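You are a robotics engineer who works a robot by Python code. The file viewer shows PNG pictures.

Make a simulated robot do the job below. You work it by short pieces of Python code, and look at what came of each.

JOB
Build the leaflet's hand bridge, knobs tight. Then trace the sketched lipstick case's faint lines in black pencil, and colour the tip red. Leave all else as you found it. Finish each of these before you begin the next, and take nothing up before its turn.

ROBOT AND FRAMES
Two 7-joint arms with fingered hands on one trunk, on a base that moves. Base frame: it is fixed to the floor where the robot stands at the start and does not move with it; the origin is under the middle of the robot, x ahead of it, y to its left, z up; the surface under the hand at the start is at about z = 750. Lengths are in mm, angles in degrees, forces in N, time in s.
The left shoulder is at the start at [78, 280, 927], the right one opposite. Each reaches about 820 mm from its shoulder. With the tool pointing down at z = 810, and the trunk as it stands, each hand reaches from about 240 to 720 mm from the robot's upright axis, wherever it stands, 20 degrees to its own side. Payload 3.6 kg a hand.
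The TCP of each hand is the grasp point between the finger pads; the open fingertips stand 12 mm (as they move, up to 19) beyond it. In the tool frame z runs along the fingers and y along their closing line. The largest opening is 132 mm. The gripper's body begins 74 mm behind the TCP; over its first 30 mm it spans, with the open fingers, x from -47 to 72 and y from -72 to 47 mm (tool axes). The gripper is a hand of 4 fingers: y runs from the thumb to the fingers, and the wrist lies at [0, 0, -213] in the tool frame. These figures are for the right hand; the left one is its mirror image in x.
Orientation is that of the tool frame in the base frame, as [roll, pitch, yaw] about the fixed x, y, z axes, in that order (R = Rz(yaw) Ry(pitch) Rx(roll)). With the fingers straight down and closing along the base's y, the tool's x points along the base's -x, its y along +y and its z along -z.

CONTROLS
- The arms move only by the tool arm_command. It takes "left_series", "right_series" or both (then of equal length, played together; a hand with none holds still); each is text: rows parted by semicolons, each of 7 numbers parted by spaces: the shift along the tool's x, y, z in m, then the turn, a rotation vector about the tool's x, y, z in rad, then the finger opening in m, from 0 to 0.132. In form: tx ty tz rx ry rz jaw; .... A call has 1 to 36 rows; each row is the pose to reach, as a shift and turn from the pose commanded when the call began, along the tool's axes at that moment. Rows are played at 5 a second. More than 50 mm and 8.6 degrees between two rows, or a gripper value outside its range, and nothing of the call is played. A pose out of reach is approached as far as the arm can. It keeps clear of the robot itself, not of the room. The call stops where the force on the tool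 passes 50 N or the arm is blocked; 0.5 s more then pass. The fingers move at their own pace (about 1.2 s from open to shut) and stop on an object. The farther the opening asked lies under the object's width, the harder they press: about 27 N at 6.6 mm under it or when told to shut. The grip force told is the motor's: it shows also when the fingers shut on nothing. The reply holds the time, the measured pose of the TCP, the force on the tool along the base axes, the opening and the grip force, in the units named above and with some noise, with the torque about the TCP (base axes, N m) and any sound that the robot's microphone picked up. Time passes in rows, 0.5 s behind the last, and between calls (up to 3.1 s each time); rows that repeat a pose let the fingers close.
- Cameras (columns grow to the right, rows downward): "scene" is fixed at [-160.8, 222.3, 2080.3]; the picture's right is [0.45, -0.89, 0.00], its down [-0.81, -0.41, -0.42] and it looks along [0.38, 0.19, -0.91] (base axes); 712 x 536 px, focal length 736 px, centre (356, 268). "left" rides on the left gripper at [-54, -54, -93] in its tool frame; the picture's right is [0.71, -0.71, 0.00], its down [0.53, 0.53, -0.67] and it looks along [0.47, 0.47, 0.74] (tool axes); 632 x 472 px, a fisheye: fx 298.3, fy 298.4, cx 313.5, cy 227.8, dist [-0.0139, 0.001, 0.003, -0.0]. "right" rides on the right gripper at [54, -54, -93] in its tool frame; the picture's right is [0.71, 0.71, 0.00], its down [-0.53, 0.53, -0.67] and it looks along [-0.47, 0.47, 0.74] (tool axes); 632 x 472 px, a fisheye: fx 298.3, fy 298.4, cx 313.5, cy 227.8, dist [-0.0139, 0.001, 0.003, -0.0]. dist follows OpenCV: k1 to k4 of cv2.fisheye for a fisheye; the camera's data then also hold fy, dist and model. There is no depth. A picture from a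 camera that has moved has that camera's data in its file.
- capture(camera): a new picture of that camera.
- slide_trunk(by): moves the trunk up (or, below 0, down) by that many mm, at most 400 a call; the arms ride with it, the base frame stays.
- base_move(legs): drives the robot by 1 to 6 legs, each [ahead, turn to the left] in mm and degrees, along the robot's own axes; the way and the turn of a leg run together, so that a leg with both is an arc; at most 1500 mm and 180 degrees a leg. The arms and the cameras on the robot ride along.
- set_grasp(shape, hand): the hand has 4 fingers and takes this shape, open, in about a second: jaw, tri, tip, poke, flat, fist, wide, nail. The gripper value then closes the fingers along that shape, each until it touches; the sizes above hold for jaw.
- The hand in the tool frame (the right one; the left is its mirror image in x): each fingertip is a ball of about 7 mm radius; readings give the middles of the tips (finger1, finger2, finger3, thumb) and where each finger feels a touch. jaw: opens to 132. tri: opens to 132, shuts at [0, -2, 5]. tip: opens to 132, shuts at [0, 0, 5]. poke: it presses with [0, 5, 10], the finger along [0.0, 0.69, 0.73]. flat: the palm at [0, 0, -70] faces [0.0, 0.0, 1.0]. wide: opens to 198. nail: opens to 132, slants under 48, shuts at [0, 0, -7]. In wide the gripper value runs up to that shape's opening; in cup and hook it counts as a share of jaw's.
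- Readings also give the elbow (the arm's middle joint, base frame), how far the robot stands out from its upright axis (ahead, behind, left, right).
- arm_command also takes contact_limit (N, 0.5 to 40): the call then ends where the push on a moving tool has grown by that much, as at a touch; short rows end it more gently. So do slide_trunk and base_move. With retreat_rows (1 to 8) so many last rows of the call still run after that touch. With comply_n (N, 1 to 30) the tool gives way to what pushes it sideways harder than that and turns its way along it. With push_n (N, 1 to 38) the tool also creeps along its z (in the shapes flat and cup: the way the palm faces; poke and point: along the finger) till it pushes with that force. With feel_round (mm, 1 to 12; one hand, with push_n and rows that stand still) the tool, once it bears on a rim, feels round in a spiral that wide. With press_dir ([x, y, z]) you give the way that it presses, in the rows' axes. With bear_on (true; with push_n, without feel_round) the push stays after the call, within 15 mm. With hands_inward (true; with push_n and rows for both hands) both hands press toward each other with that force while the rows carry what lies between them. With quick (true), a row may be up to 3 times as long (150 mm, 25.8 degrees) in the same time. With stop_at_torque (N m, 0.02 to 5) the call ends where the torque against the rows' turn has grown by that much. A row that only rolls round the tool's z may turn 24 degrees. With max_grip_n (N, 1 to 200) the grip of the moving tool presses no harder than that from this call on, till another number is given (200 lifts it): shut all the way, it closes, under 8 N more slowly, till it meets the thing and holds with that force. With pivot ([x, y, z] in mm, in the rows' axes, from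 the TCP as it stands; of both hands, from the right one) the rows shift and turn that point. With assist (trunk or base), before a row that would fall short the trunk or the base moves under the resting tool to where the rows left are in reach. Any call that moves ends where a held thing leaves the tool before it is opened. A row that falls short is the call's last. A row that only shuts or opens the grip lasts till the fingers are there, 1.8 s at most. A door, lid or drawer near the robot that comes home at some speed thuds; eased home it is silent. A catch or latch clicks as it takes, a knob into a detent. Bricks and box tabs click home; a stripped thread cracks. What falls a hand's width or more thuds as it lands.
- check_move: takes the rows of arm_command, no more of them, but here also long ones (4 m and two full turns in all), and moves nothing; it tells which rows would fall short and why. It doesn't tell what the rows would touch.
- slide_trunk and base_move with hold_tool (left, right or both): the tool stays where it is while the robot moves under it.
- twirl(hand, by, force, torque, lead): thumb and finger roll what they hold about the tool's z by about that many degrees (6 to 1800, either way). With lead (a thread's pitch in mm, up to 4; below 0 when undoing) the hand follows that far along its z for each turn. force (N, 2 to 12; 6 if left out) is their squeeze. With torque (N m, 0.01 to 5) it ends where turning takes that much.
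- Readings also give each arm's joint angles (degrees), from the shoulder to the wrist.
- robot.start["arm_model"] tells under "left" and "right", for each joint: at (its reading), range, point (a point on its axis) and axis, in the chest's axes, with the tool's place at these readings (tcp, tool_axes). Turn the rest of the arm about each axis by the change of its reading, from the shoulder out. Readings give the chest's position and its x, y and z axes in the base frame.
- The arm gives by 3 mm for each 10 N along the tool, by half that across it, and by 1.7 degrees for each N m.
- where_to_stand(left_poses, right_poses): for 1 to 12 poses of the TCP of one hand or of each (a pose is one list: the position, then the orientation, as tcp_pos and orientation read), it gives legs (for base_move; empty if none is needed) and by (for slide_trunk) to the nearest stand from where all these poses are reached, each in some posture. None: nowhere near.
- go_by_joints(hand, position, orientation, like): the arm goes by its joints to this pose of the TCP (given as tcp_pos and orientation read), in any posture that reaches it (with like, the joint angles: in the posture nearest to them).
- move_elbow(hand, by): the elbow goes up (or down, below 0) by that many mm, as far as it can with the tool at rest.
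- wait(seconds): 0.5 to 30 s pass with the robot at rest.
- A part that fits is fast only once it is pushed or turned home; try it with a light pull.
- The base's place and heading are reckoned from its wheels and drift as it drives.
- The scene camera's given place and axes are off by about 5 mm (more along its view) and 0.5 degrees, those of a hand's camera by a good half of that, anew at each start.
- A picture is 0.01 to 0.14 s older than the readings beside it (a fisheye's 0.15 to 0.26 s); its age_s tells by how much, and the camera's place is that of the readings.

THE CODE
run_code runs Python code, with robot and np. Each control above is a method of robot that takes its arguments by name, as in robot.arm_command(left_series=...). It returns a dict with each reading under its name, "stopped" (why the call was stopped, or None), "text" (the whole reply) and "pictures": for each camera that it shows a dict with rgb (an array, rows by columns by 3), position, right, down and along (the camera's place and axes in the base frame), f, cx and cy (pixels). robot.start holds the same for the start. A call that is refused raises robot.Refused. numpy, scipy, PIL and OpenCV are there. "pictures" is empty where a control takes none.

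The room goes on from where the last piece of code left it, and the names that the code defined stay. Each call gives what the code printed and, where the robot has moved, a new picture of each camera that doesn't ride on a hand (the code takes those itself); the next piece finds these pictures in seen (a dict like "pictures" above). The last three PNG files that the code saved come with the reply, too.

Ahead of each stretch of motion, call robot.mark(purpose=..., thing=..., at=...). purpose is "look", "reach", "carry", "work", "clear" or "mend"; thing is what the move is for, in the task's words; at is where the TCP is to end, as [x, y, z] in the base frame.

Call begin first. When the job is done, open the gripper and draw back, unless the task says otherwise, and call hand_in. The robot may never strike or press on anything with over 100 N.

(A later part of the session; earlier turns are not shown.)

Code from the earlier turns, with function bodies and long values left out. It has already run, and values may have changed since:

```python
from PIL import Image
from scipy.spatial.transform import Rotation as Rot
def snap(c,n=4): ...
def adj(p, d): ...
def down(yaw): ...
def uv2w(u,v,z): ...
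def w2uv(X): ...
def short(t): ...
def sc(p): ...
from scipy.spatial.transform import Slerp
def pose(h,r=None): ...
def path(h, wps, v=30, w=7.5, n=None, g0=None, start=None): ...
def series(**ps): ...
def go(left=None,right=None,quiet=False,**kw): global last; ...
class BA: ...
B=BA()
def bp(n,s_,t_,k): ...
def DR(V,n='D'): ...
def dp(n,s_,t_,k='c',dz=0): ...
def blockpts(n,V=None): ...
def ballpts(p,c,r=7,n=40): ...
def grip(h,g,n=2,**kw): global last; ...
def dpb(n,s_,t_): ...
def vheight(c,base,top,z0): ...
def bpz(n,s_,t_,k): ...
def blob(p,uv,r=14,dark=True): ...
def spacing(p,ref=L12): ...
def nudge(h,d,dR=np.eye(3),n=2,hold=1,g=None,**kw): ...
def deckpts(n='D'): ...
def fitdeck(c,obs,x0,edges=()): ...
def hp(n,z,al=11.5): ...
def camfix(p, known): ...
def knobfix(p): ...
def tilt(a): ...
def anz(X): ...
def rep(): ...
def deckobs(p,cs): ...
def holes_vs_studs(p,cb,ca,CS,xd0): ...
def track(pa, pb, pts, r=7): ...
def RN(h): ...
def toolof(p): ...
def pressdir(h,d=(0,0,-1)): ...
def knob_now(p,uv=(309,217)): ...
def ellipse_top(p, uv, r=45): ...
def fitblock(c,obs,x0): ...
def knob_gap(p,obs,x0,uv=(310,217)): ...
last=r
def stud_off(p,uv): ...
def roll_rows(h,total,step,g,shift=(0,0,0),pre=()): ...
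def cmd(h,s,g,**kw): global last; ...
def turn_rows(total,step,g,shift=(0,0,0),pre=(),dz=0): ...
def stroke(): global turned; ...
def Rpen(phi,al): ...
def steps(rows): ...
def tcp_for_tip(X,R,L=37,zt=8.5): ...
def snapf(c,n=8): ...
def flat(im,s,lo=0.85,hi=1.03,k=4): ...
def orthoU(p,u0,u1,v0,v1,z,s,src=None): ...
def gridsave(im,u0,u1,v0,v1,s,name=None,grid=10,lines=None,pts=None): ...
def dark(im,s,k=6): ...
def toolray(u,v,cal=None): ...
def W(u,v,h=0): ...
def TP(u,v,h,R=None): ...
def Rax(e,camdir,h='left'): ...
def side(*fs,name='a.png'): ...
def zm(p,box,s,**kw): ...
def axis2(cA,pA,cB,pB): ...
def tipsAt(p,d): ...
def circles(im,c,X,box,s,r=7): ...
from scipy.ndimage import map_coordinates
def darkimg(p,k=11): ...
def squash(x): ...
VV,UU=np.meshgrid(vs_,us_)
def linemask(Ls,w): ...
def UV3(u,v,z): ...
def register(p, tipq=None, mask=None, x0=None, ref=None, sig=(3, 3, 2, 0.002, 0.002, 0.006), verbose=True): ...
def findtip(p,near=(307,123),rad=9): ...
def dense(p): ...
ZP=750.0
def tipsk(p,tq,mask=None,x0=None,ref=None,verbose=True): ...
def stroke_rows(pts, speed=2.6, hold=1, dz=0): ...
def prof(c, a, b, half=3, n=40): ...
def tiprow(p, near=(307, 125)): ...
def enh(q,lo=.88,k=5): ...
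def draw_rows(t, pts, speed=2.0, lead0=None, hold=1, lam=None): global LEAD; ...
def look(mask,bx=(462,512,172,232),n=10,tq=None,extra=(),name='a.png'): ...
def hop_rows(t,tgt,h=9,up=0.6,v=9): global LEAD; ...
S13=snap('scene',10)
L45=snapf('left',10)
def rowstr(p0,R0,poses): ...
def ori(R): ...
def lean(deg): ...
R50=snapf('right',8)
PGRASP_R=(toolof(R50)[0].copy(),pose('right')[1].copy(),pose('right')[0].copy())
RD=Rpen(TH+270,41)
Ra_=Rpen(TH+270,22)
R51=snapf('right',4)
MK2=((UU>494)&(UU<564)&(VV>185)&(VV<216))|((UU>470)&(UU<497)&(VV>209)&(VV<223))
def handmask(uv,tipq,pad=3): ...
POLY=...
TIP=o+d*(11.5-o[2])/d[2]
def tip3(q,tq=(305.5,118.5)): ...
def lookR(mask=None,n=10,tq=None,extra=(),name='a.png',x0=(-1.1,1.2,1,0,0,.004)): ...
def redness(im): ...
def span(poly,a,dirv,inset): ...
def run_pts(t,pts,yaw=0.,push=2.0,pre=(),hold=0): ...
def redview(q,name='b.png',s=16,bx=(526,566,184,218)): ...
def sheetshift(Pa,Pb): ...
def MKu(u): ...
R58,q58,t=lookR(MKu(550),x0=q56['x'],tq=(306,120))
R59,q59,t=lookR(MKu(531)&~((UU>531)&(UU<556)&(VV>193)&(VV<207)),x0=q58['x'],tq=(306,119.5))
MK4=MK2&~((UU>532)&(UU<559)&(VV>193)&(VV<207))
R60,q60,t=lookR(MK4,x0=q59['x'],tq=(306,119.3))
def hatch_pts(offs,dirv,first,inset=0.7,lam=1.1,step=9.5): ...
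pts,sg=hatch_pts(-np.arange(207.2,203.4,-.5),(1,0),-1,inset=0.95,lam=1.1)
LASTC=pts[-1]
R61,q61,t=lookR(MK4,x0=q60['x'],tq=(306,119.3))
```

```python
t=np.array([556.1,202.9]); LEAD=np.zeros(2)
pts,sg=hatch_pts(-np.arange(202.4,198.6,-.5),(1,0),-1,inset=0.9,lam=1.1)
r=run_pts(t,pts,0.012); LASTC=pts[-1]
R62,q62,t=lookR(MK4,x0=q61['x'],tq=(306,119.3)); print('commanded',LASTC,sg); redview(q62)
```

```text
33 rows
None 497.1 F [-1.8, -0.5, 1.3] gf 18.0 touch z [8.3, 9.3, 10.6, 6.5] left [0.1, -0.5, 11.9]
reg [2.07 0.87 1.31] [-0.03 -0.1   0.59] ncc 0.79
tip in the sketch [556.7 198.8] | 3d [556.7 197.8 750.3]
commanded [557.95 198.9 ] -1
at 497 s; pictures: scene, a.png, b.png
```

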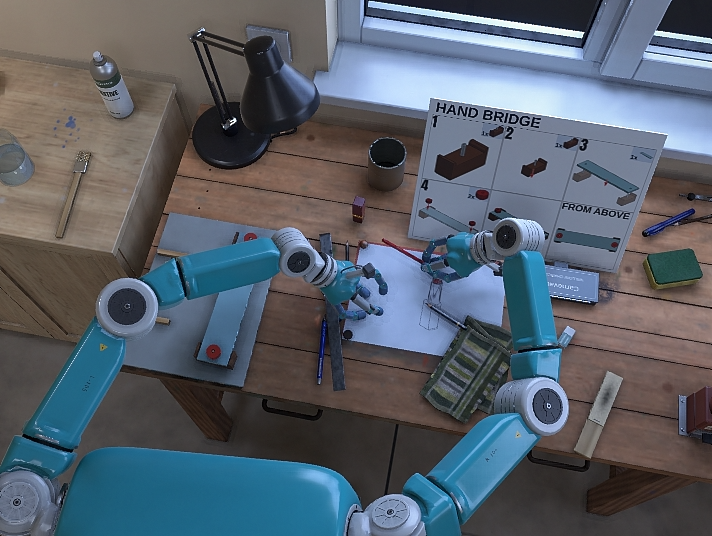

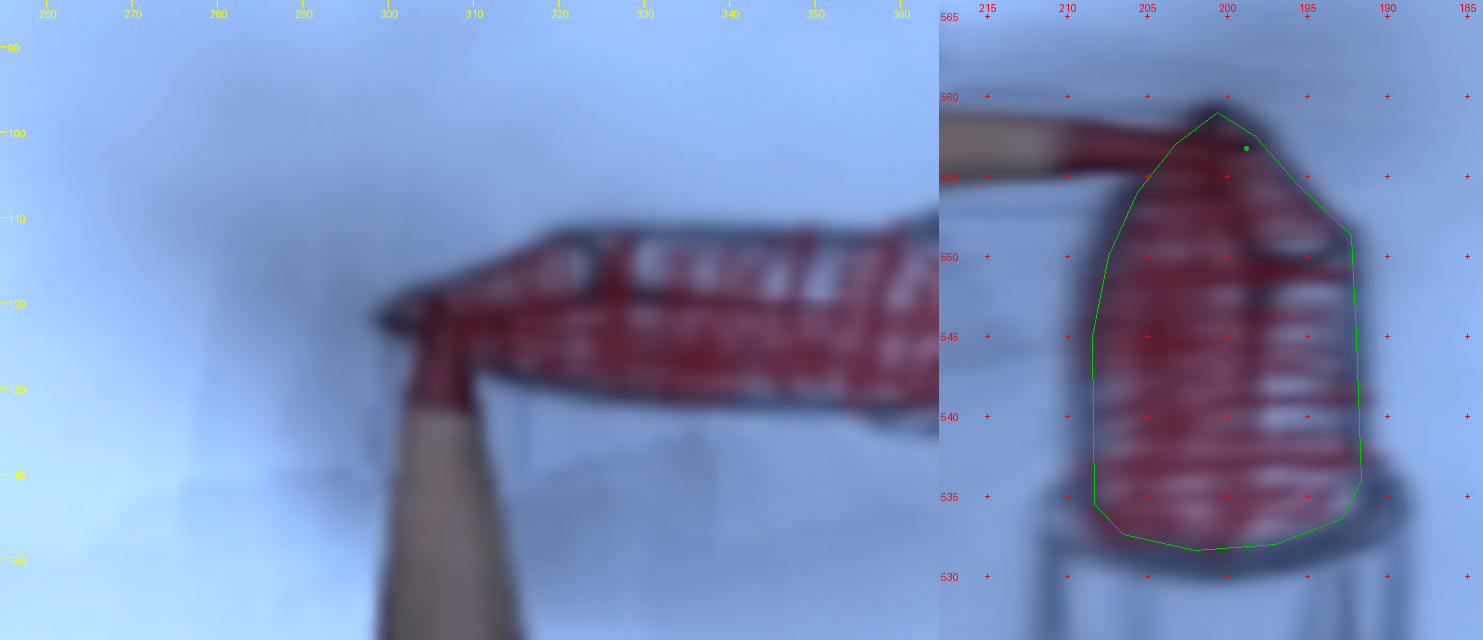

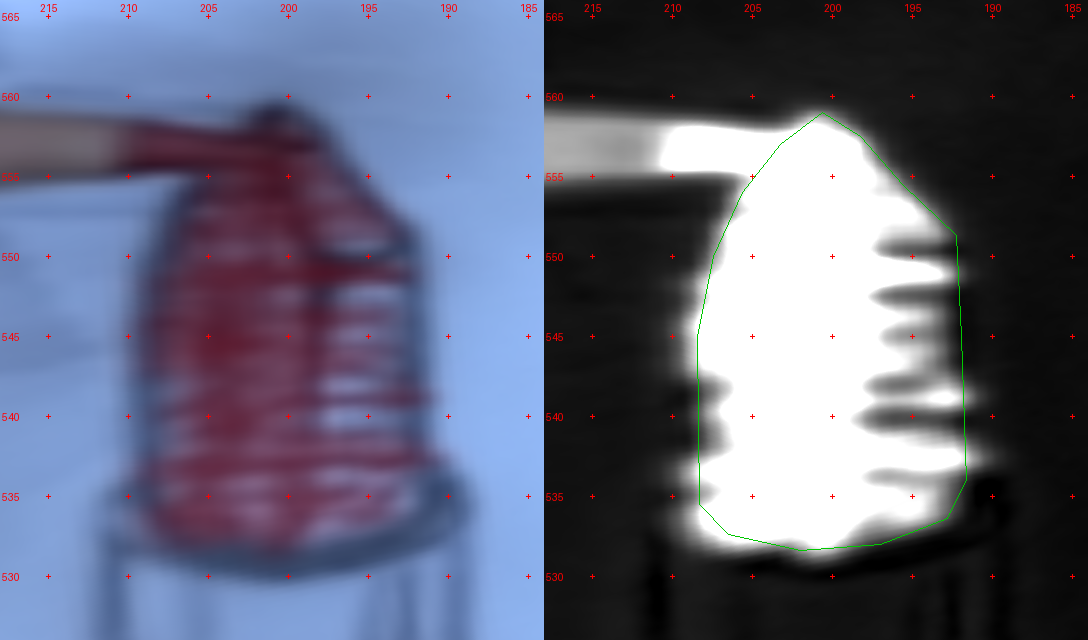

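```python
t=np.array([557.8,198.5]); LEAD=np.zeros(2)
pts,sg=hatch_pts(-np.arange(198.2,195.0,-.42),(1,0),-1,inset=0.85,lam=1.1)
r=run_pts(t,pts,0.012); LASTC=pts[-1]
R63,q63,t=lookR(MK4,x0=q62['x'],tq=(306,119.3)); print('commanded',LASTC,sg); redview(q63)
```

```text
33 rows
None 504.2 F [0.5, -0.3, 1.5] gf 18.2 touch z [7.7, 8.9, 9.0, 6.6] left [-0.2, 0.6, 11.2]
reg [-0.11  0.31  0.45] [-0.03 -0.07  0.21] ncc 0.88
tip in the sketch [552.4 195.1] | 3d [552.4 194.8 749.9]
commanded [554.1  195.26] -1
at 504 s; pictures: scene, a.png, b.png
```

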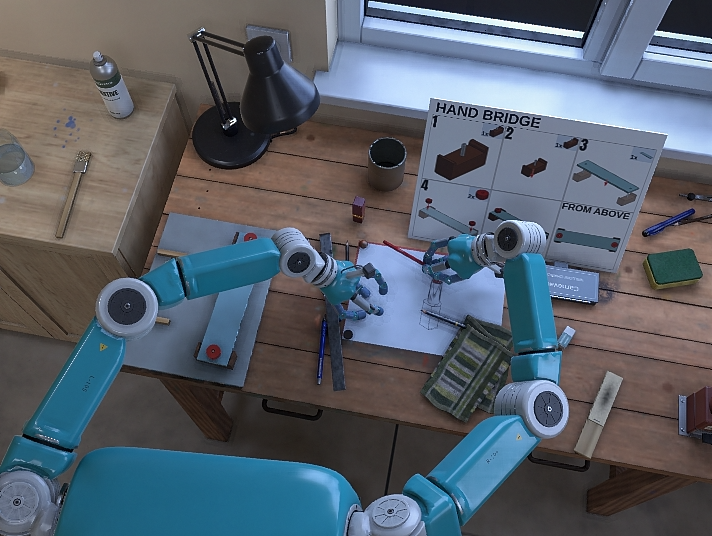

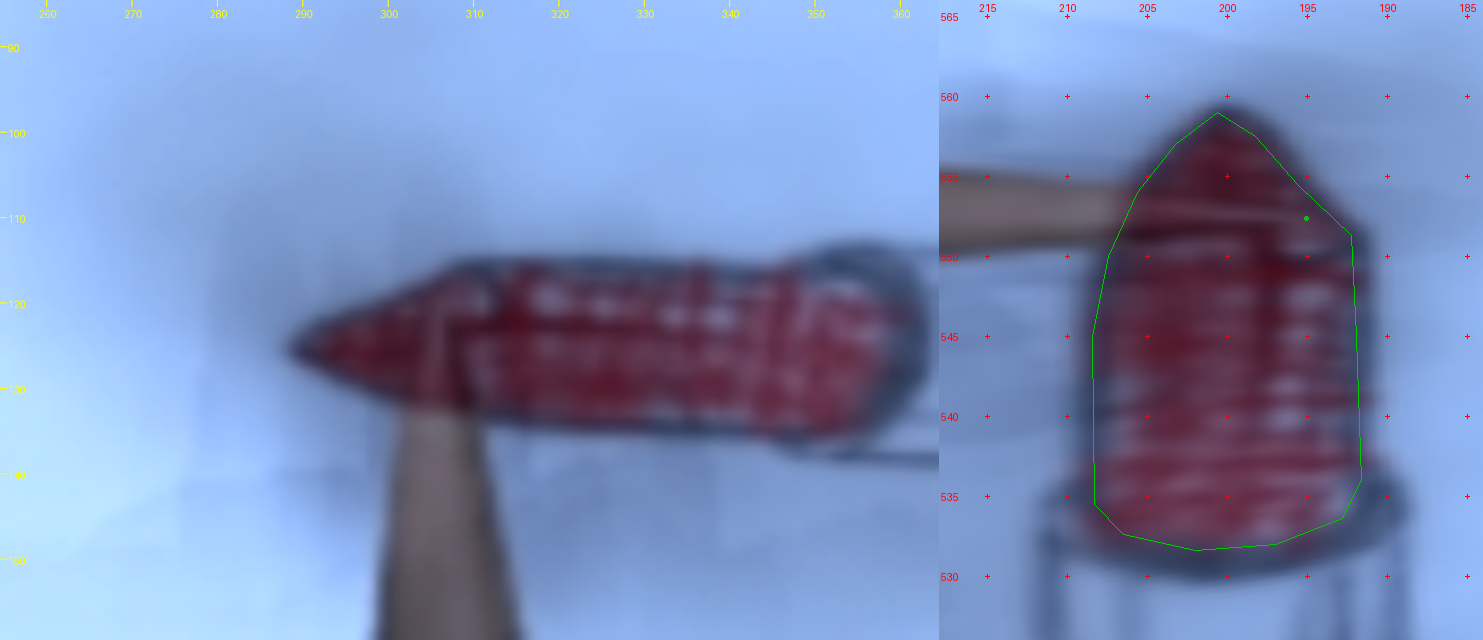

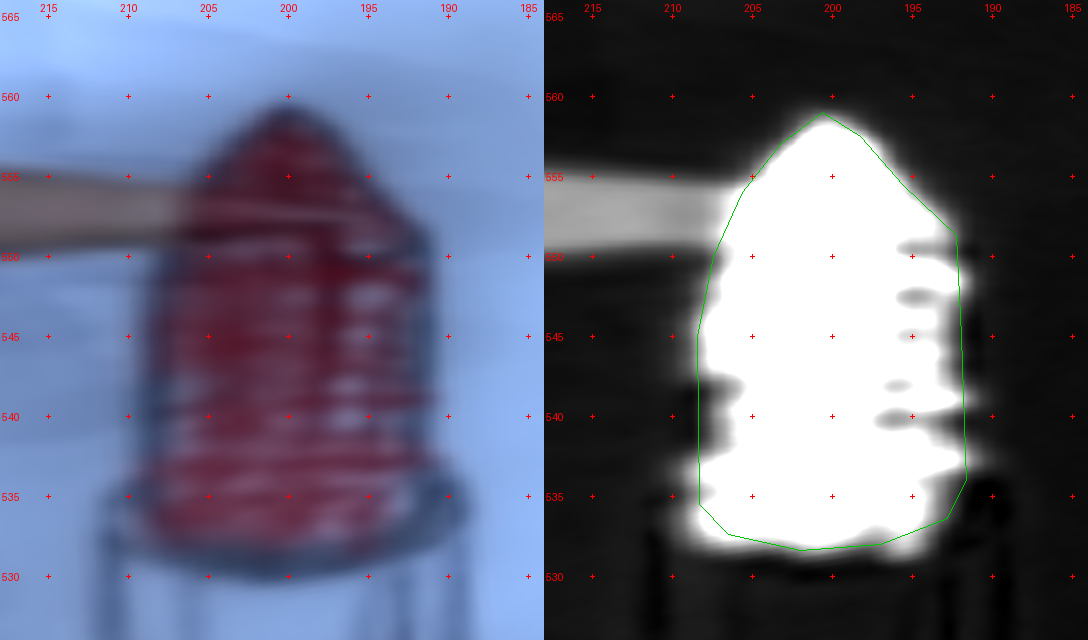

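```python
S14=snap('scene',8); L63=snapf('left',12)
side(zm(S13,(400,280,490,350),6.5,step=20),zm(S14,(400,280,490,350),6.5,step=20))
Image.fromarray(np.vstack([np.array(zm(p,(180,0,440,80),4.6,gain=1.2,step=50)) for p in (L45,L63)])).save('b.png')
bx=(400,520,110,230); gridsave(orthoU(q63,*bx,ZP,8)*1.1,*bx,8,'c.png',grid=10)
```

```text
at 504 s; pictures: a.png, b.png, c.png
```

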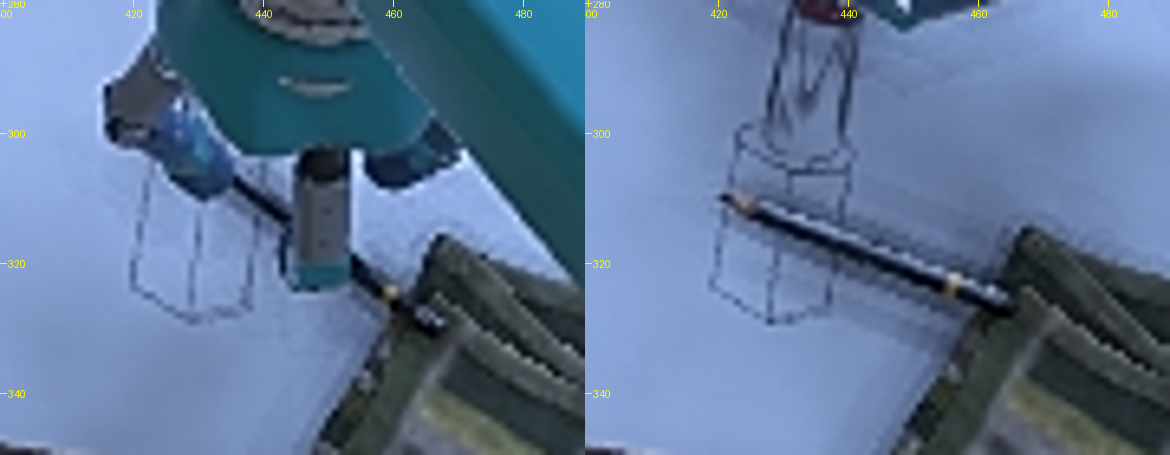

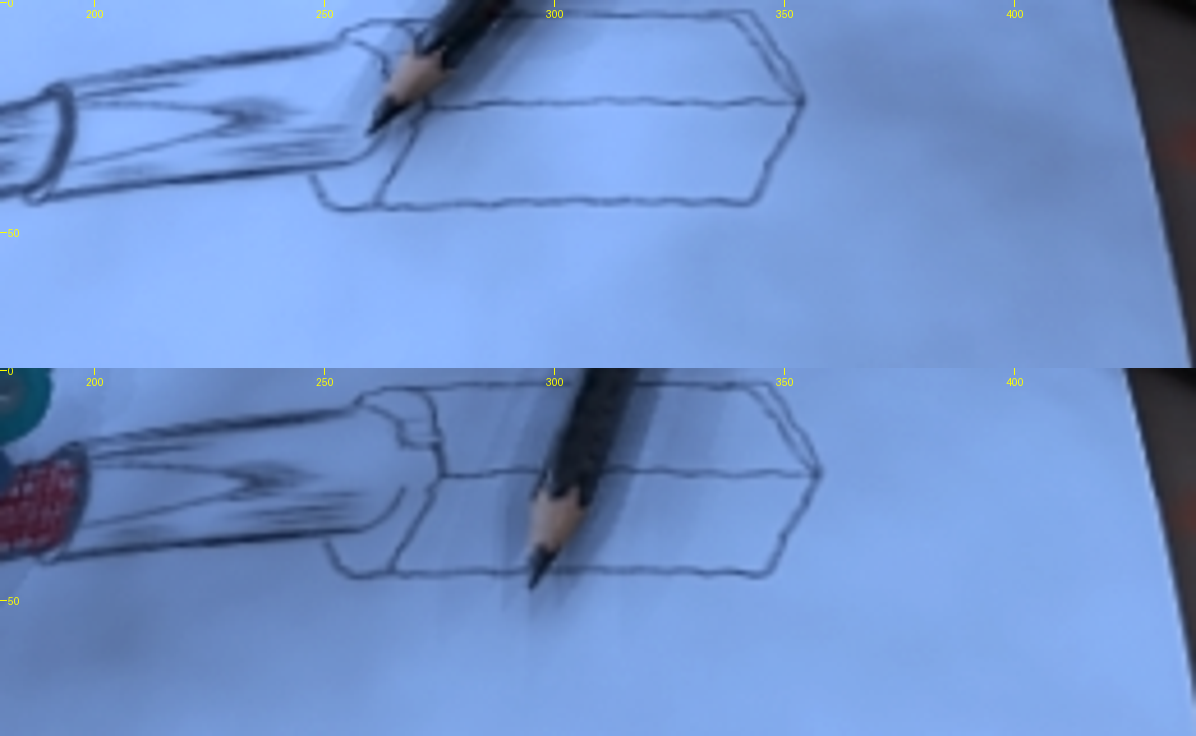

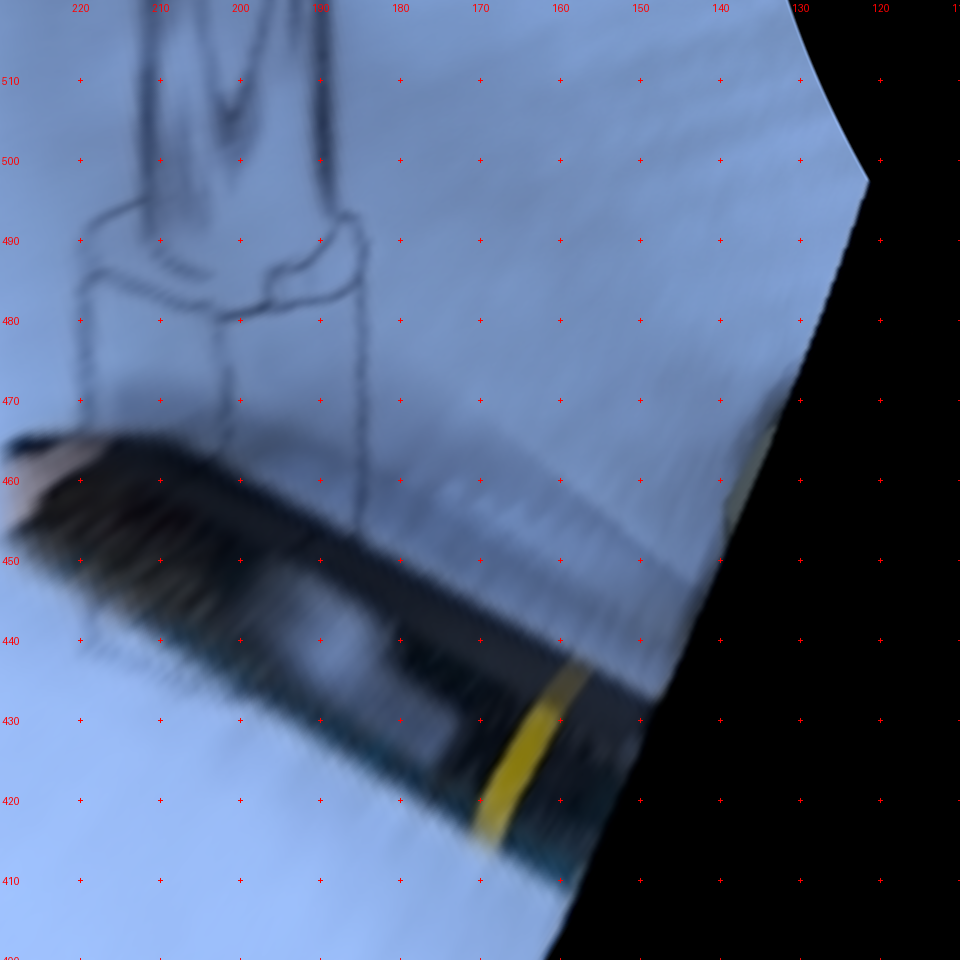

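```python
def zig(P,lam=1.1,step=9.5):
    P=np.array(P,float); out=[]
    for a,b in zip(P,P[1:]):
        e_=(b-a)/np.linalg.norm(b-a); a2=a-0*e_; b2=b+lam*e_; s0=out[-1] if out else a2
        n=int(np.ceil(np.linalg.norm(b2-s0)/step)); out+=[s0+(b2-s0)*(k+1)/n for k in range(n)]+[b2]
    return np.array(out)
t=np.array([553.5,195.0]); LEAD=np.zeros(2)
P=[(553,195),(534,197.0),(552.5,196.3),(534,196.0),(552,195.2),(534.5,194.6),(551.2,194.0),(535,193.4),(550.7,193.3),(535.5,192.8),(550.3,192.9)]
pts=zig(P); print(len(pts))
r=run_pts(t,pts,0.005); LASTC=pts[-1]
R64,q64,t=lookR(MK4,x0=q63['x'],tq=(306,119.3)); print('commanded',LASTC); redview(q64)
```

```text
35
35 rows
None 511.7 F [-1.6, 0.1, 1.6] gf 17.8 touch z [7.3, 8.0, 10.2, 6.6] left [-0.8, -0.8, 11.7]
reg [ 1.28  1.23 -0.08] [-0.04 -0.05  0.15] ncc 0.88
tip in the sketch [550.1 192.8] | 3d [550.1 192.5 749.9]
commanded [551.4  192.91]
at 512 s; pictures: scene, a.png, b.png
```

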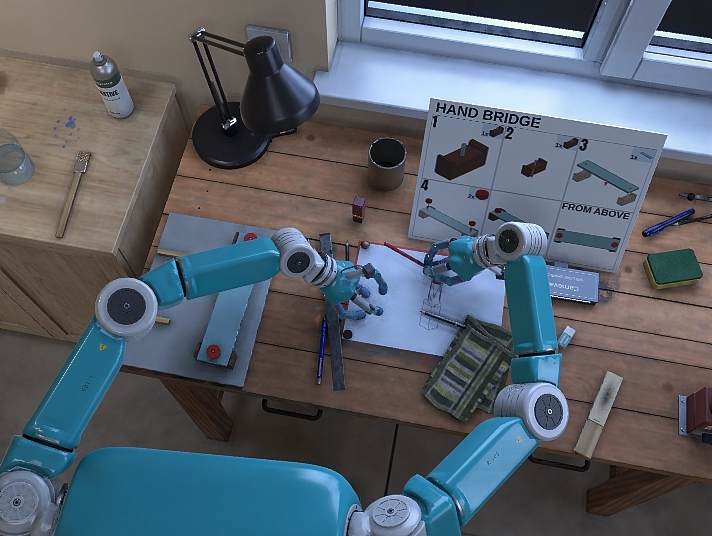

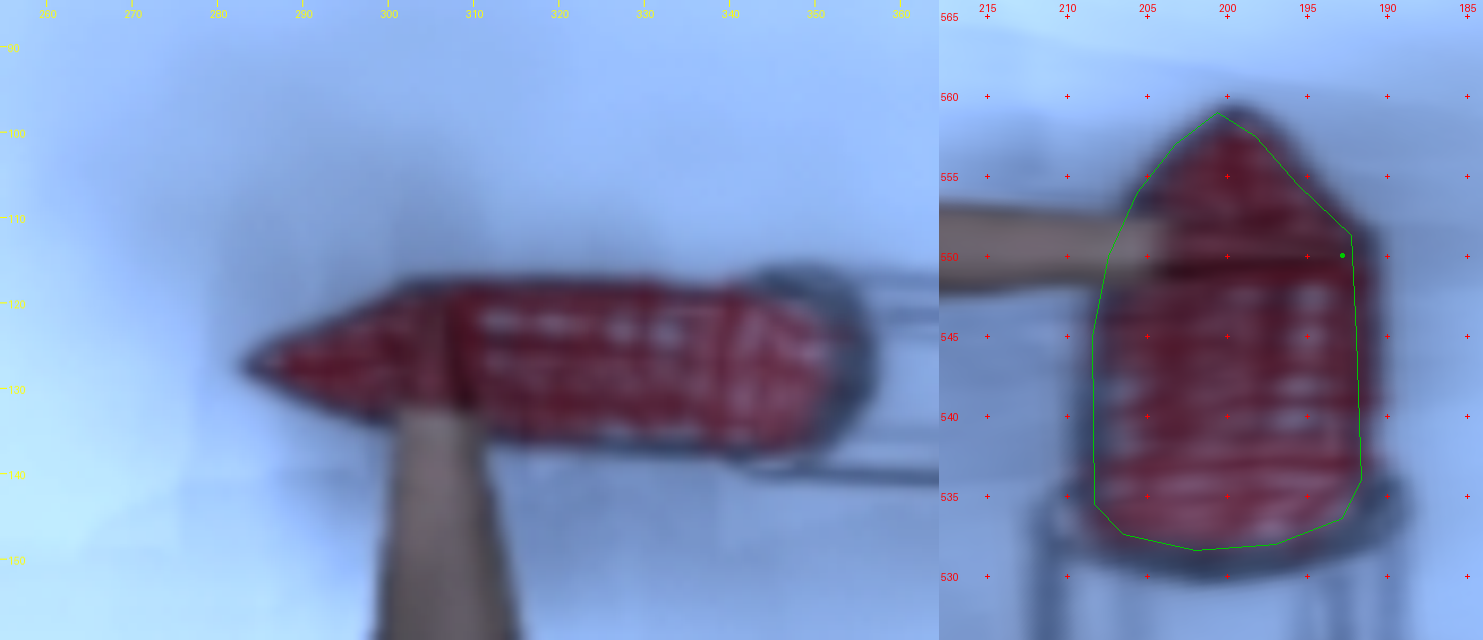

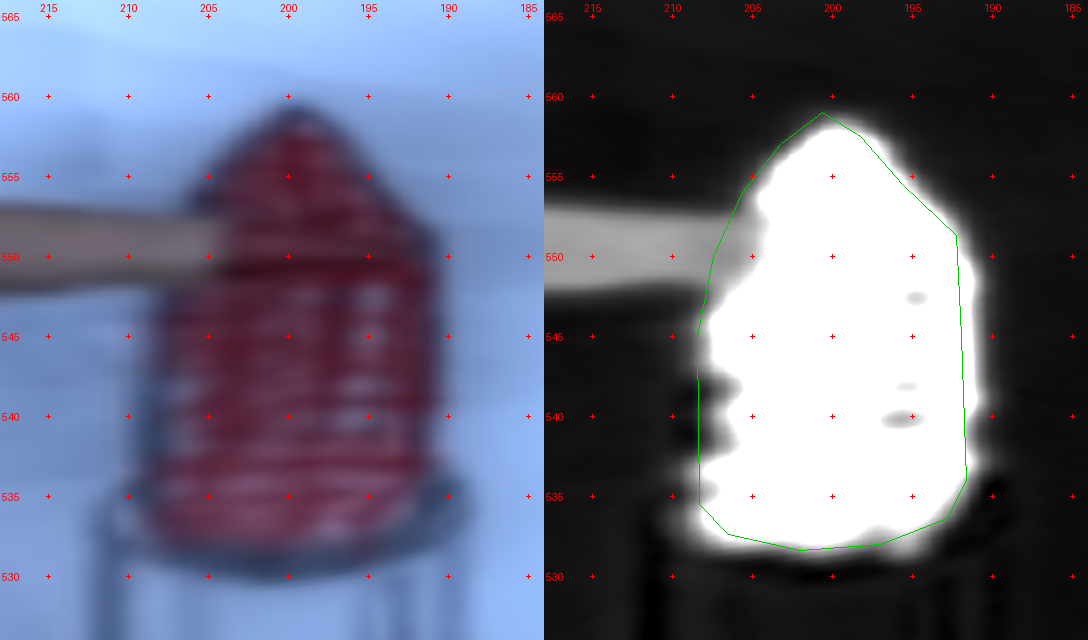

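```python
t=np.array([551.3,193.6]); LEAD=np.zeros(2)
P=[(550.1,193.5),(549,196.0),(538,196.9),(548.8,196.1),(538.5,196.3),(541,207.0),(535.2,207.6),(544,207.6),(537,207.5)]
pts=zig(P,step=7); print(len(pts))
r=run_pts(t,pts,0.005); LASTC=pts[-1]
R65,q65,t=lookR(MK4,x0=q63['x'],tq=(306,119.3)); print('commanded',LASTC); redview(q65)
```

```text
23
23 rows
None 516.8 F [0.5, 0.9, 1.5] gf 18.1 touch z [8.3, 8.7, 10.3, 7.0] left [-0.5, -0.5, 12.9]
reg [-0.27  0.68  1.01] [ 0.05 -0.12  0.38] ncc 0.92
tip in the sketch [535.3 206.4] | 3d [535.3 206.6 749.7]
commanded [535.9  207.48]
at 517 s; pictures: scene, a.png, b.png
```

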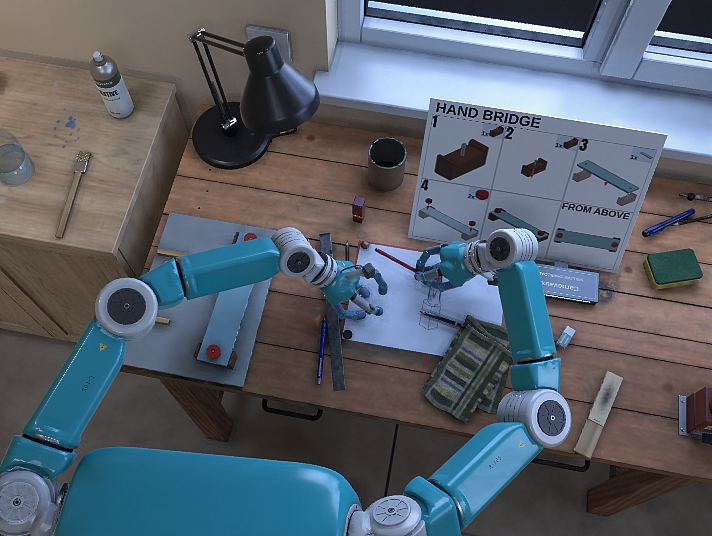

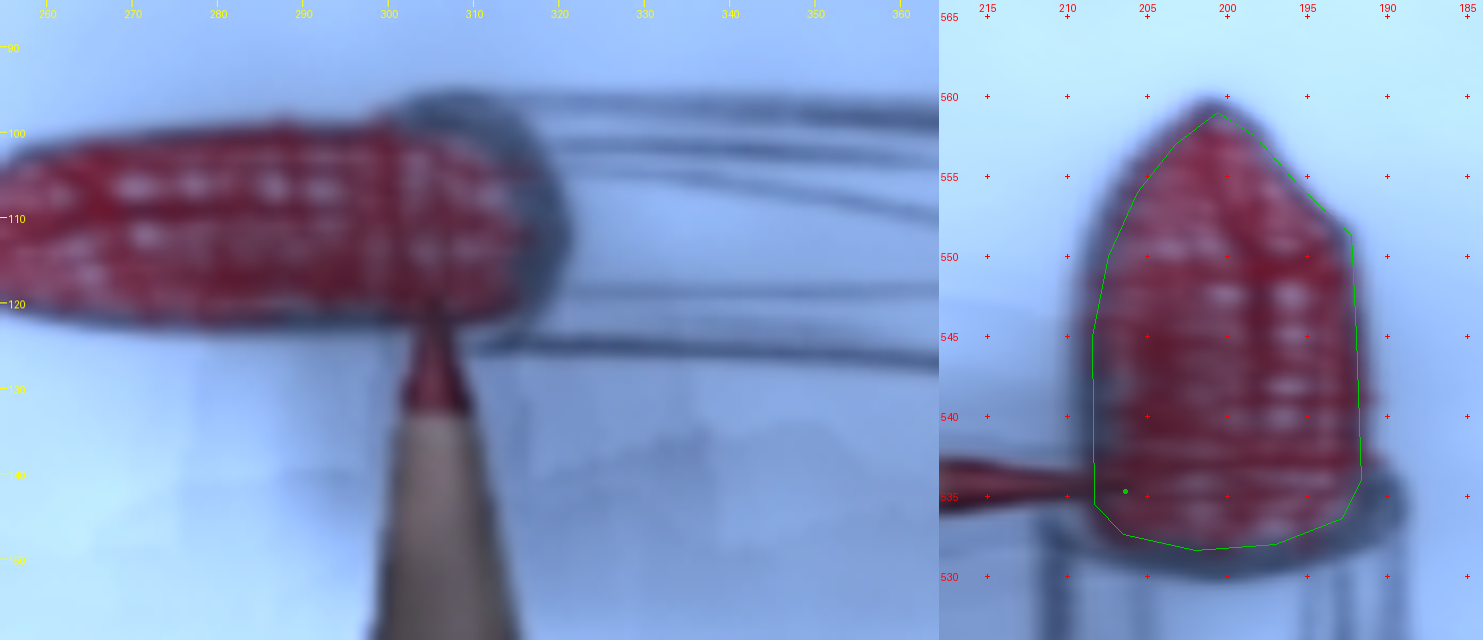

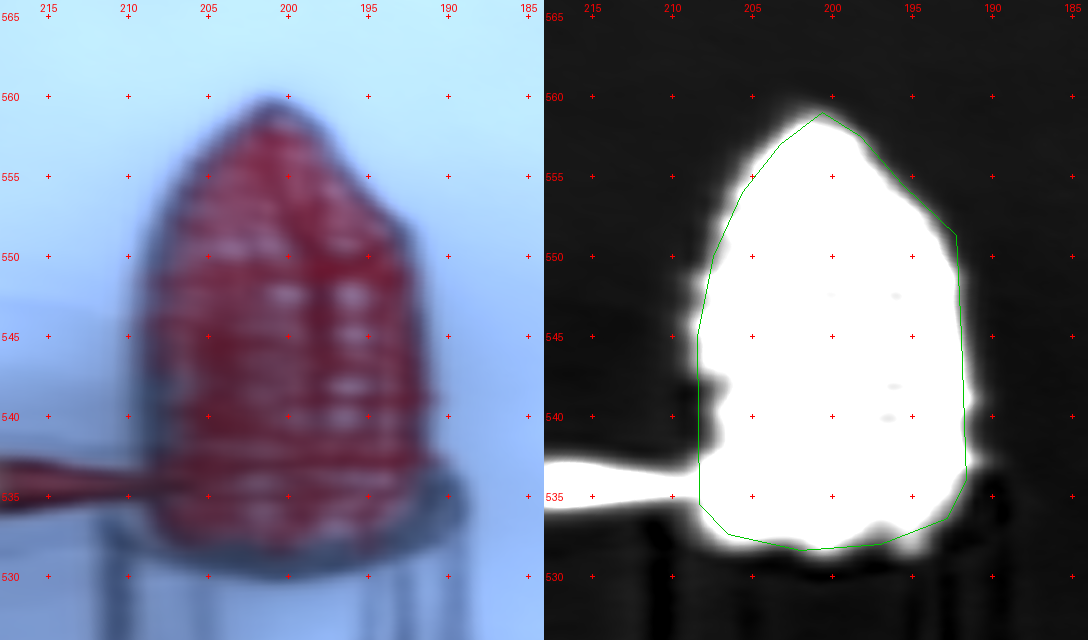

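```python
L65=snapf('left',8); l65=adj(L65,B.val['cam_L']); c65=adj(R65,B.val['cam_R'])
def redcentre(p,a,b,half=16):
    a=np.array(a,float); b=np.array(b,float); t_=(b-a)/np.linalg.norm(b-a); nn=np.array([-t_[1],t_[0]]); s_=np.arange(-half,half+.1,.25); out=[]
    for P in (a,b):
        Q=P+nn*s_[:,None]; v_=np.stack([map_coordinates(p['f32'][...,k],[Q[:,1],Q[:,0]],order=1) for k in range(3)],-1); rr=(v_[:,0]-v_[:,1])/(v_.sum(1)+1)
        m=rr>0.25*rr.max()+0.75*np.median(np.r_[rr[:8],rr[-8:]]); out.append(P+nn*(s_[m].min()+s_[m].max())/2)
    return out
side(zm(L65,(30,0,230,160),4,gain=1.5,step=20),zm(R65,(260,110,360,340),2.78,gain=1.5,step=20).resize((278,640)))
```

```text
at 517 s; pictures: a.png
```

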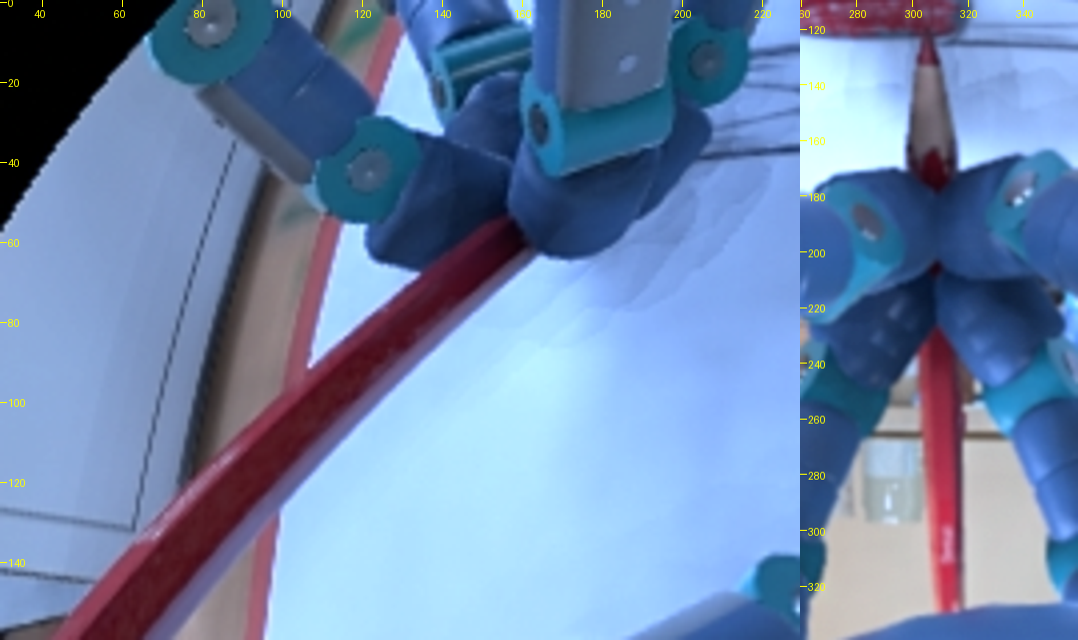

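```python
pr,Rr=toolof(R65)
A_=axis2(l65,[(144,68.5),(77,136.5)],c65,[(305.3,120.3),(312.5,322)]); T_=[Rr.T@(X-pr) for X in A_]
for t_ in T_: print(t_.round(1),'along',round((t_[0]-t_[1])/2**.5,1),'lat',round((t_[0]+t_[1])/2**.5,1))
EAX=(T_[0]-T_[1])/np.linalg.norm(T_[0]-T_[1]); print('tilt',np.degrees(np.arcsin(EAX[2])))
ZAX=(T_[0]-EAX*((T_[0][0]-T_[0][1])/2**.5))[2]; print('axis z at the grip',ZAX)
# text position as a check on depth: R50 (lying) against now
zoomv=lambda p:zm(p,(295,285,325,332),12,gain=1.6,step=5)
side(zoomv(R50),zoomv(R51),zoomv(R65))
```

```text
[ 26.5 -28.    7.5] along 38.5 lat -1.1
[-74.3  76.7  11.1] along -106.8 lat 1.7
tilt -1.4061336623300371
axis z at the grip 8.452141791577077
at 517 s; pictures: a.png
```

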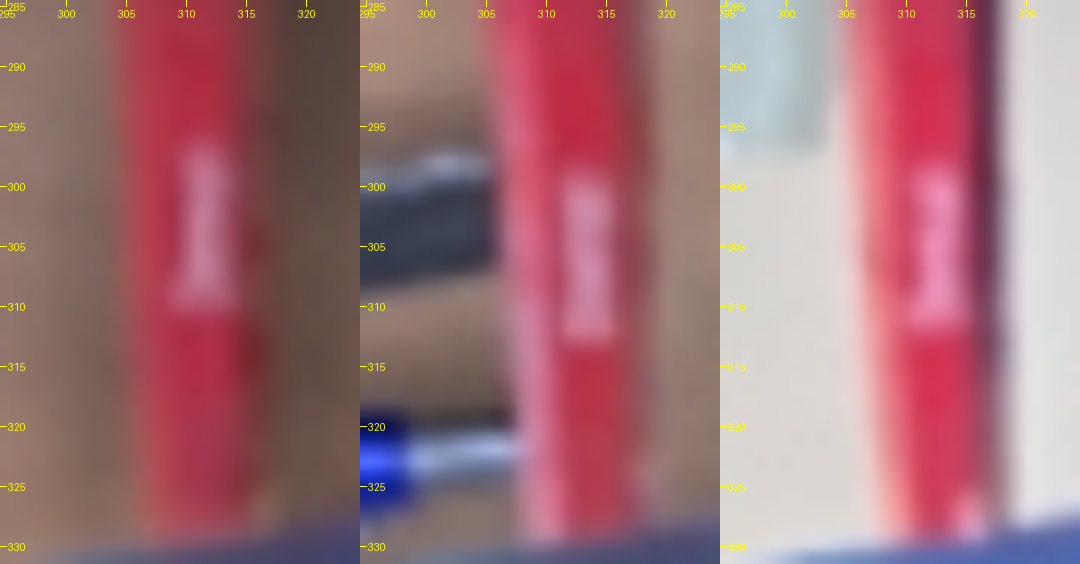

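```python
p0,R0=pose('right'); RPR=PGRASP_R[1]; PPR=PGRASP_R[0]+uv2w(5,7,0); PPR[2]=763.5
Rrows=[(p0+[0,0,z],R0,0) for z in (2.5,7)]+path('right',[(TP(530,165,36),RD,0),(TP(450,128,45),RD,0),(TP(335,145,40,Ra_),Ra_,0),(PPR+uv2w(6,0,28),RPR,0),(PPR+[0,0,8],RPR,0)],start=(p0+[0,0,11],R0),v=19,w=5)
pl,Rl=pose('left'); RLP=down(-20); PLP=np.array([30,705,900.])
Lrows=[(pl,Rl,44)]*2+[(pl+[0,0,z],Rl,44) for z in (3,10)]+path('left',[(uv2w(440,345,845),Rl,50),(uv2w(350,480,905),Slerp([0,1],Rot.from_matrix(np.array([Rl,RLP])))(0.5).as_matrix(),70),(PLP,RLP,90)],start=(pl+[0,0,18],Rl),v=24,w=5)
print(len(Rrows),len(Lrows),steps(Rrows),steps(Lrows))
print(short(robot.check_move(**series(left=Lrows,right=Rrows+[(PPR-[0,0,2],RPR,0)]))['text']))
for p,R,g in Rrows[2::3]:
    print(w2uv(p+R@TIP).round(0),w2uv(p+R@(TIP-157*EAX)).round(0))
for p,R,g in Lrows[4::3]: print(w2uv(p).round(0),w2uv(p-213*R[:,2]).round(0))
```

```text
23 25 (np.float64(21.713278812349834), np.float64(4.861894192104631)) (np.float64(25.32477940625263), np.float64(2.916991916530398))
every row is in reach
[536. 199. 765.] [532. 320. 865.]
[525. 156. 788.] [522. 277. 888.]
[470. 129. 794.] [467. 250. 894.]
[417. 131. 796.] [414. 261. 883.]
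[361. 140. 792.] [358. 282. 859.]
[312. 150. 789.] [310. 303. 826.]
[274. 162. 781.] [273. 319. 778.]
[457. 321. 802.] [456. 464. 960.]
[434. 354. 853.] [ 433.  491. 1016.]
[399. 407. 886.] [ 396.  518. 1068.]
[359. 467. 904.] [ 355.  550. 1100.]
[321. 524. 905.] [ 318.  583. 1110.]
[282. 583. 904.] [ 280.  617. 1114.]
[243. 643. 902.] [ 242.  653. 1114.]
at 517 s; pictures: scene
```

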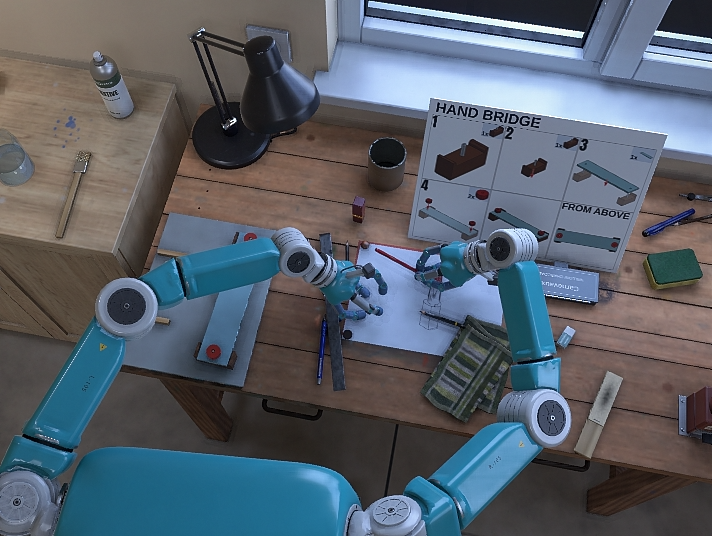

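```python
robot.mark(purpose='carry',thing='red pencil back to its place',at=PPR.round(1).tolist())
r=go(left=Lrows[:5],right=Rrows[:5],quiet=True); print(r['stopped'],r.get('right_touch'),r['left_ft_force'],r['right_ft_force'])
R66=snapf('right',12); L66=snapf('left',12)
l66=adj(L66,B.val['cam_L']); c66=adj(R66,B.val['cam_R'])
side(zm(R66,(230,30,530,190),4,gain=1.15,step=50)); zm(L66,(130,0,400,90),4.5,gain=1.2,step=50).save('b.png')
```

```text
None [[6.2, -2.7, 8.6], [-3.4, 6.0, 8.2], [-7.3, 3.6, 8.6], [3.4, -7.3, 6.8]] [0.5, 0.2, -0.4] [0.1, -0.8, -1.1]
at 519 s; pictures: scene, a.png, b.png
```

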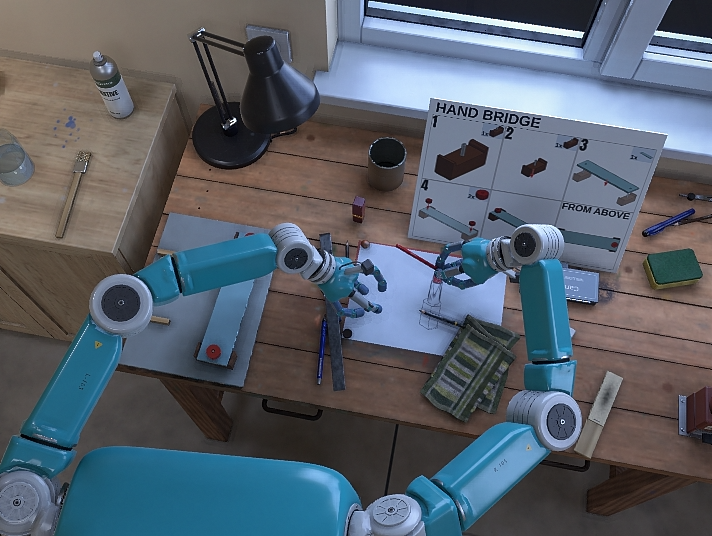

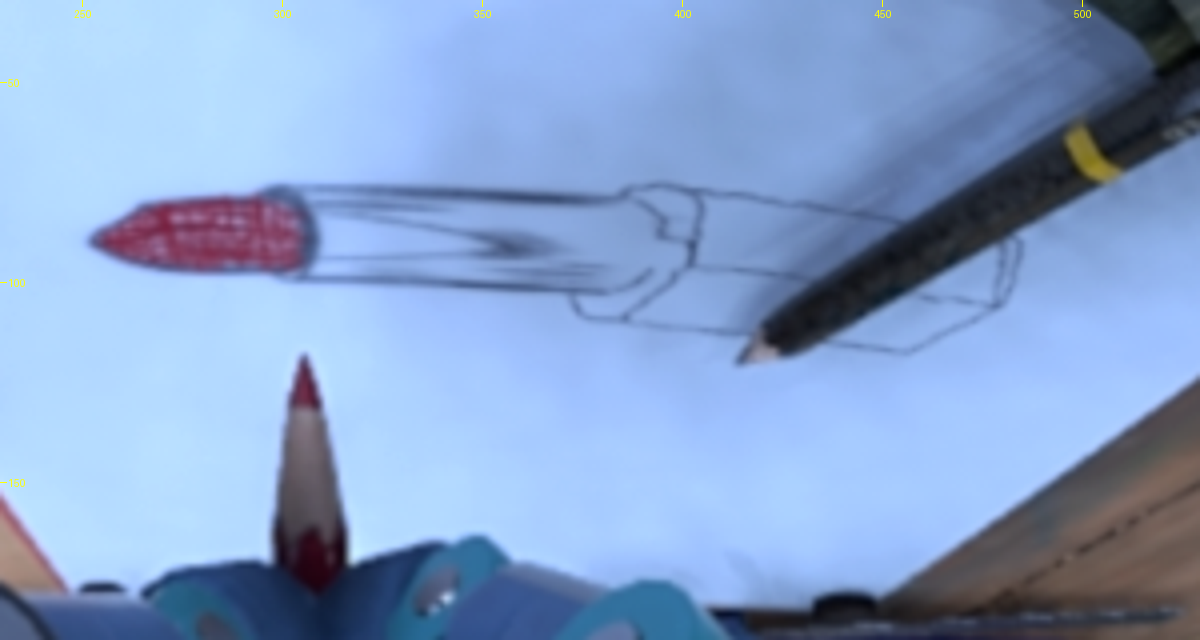

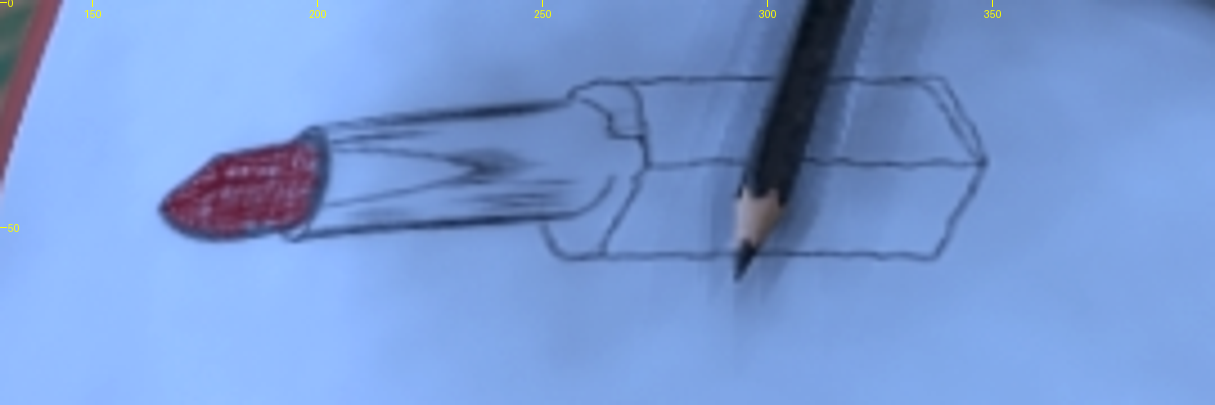

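```python
print(len(Lrows),len(Rrows))
print('PPR',PPR); print(RPR)
for h in ('left','right'):
    p,R=pose(h)[:2]; print(h,np.round(p,1)); print(np.round(R,3))
for r in Rrows[4:]: print(np.round(r[0],1),r[2])
import inspect
print(last.keys())
```

```text
25 23
PPR [199.98 266.48 763.5 ]
[[-0.49 -0.87 -0.05]
 [-0.87  0.49 -0.01]
 [ 0.03  0.03 -1.  ]]
left [346.5 435.1 794.1]
[[-0.83  0.53  0.18]
 [ 0.31  0.7  -0.64]
 [-0.47 -0.47 -0.74]]
right [454.4 333.  817.1]
[[-0.53 -0.83 -0.18]
 [-0.71  0.32  0.63]
 [-0.47  0.46 -0.76]]
[455.4 331.3 818. ] 0.0
[453.1 316.9 821.6] 0.0
[442.7 301.5 824.3] 0.0
[426.7 286.9 826.5] 0.0
[408.4 275.4 827.8] 0.0
[390.9 269.2 828.4] 0.0
[374.3 267.3 828. ] 0.0
[356.1 265.7 826.8] 0.0
[336.8 264.4 824.8] 0.0
[317.3 263.4 822.3] 0.0
[298.1 262.7 819.5] 0.0
[280.2 262.3 816.5] 0.0
[263.8 262.4 813.4] 0.0
[246.9 263.7 810. ] 0.0
[230.7 265.5 805.7] 0.0
[216.7 267.3 800.1] 0.0
[206.6 268.1 792.5] 0.0
[201.3 267.2 778.4] 0.0
[200.  266.5 771.5] 0.0
dict_keys(['stopped', 'text', 'clock', 'left_tcp_pos', 'left_orientation', 'left_ft_force', 'left_moment', 'left_gripper_width', 'left_gripper_force', 'left_shape', 'left_fingertips', 'left_joint angles', 'left_elbow', 'right_tcp_pos', 'right_orientation', 'right_ft_force', 'right_moment', 'right_gripper_width', 'right_gripper_force', 'right_shape', 'right_fingertips', 'right_touch', 'right_joint angles', 'right_elbow', "left joints allow a turn about the tool's z of", "right joints allow a turn about the tool's z of", 'trunk travel left (down, up)', 'robot x, y, heading', 'stands out', 'chest position', 'chest axes', 'pictures'])
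at 519 s; pictures: none, as the robot has not moved
```

```python
robot.mark(purpose="carry",thing="red pencil back to its place",at=[float(x) for x in PPR])
r=go(left=Lrows[5:], right=Rrows[5:]+[Rrows[-1]]*2)
print(r['right_touch'], r['right_fingertips'], r['right_joint angles'])
a=robot.capture(camera='right')['pictures']['right']
from PIL import Image
Image.fromarray(a['rgb']).save('r_place.png')
```

```text
stopped: None clock 523.5
left [29.9, 701.7, 899.4] [-179.9, 0.1, 160.1] F [0.5, -0.7, 0.0] M [0.01, -0.01, -0.03] w 89.5 gf 0.0
   tips [[-53.1, 0.0, 4.6], [-0.1, 51.4, 5.9], [51.3, -0.1, 4.1], [0.7, -51.5, 5.1]] J [150.7, 67.6, -106.5, 130.5, 132.9, -72.2, 125.7] elbow [-145.5, 922.2, 1183.8]
right [201.3, 267.2, 770.0] [178.0, -1.9, -119.6] F [-0.2, -0.8, 0.4] M [-0.01, -0.02, 0.05] w 9.8 gf 18.2
   tips [[8.0, 1.1, 3.8], [0.3, 8.3, 3.5], [-9.1, 0.0, 4.1], [0.3, -7.8, 3.1]] J [51.8, 83.3, -26.0, 141.5, 102.1, -99.8, -57.6] elbow [193.2, -16.4, 933.0]
  > left joints allow a turn about the tool's z of: [320.0, -60.0]
  > right joints allow a turn about the tool's z of: [230.0, -110.0]
[[5.4, -3.0, 8.1], [-3.6, 5.4, 8.6], [-6.3, 3.5, 8.6], [2.8, -7.1, 8.3]] [[8.0, 1.1, 3.8], [0.3, 8.3, 3.5], [-9.1, 0.0, 4.1], [0.3, -7.8, 3.1]] [51.8, 83.3, -26.0, 141.5, 102.1, -99.8, -57.6]
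at 524 s; pictures: scene, r_place.png
```

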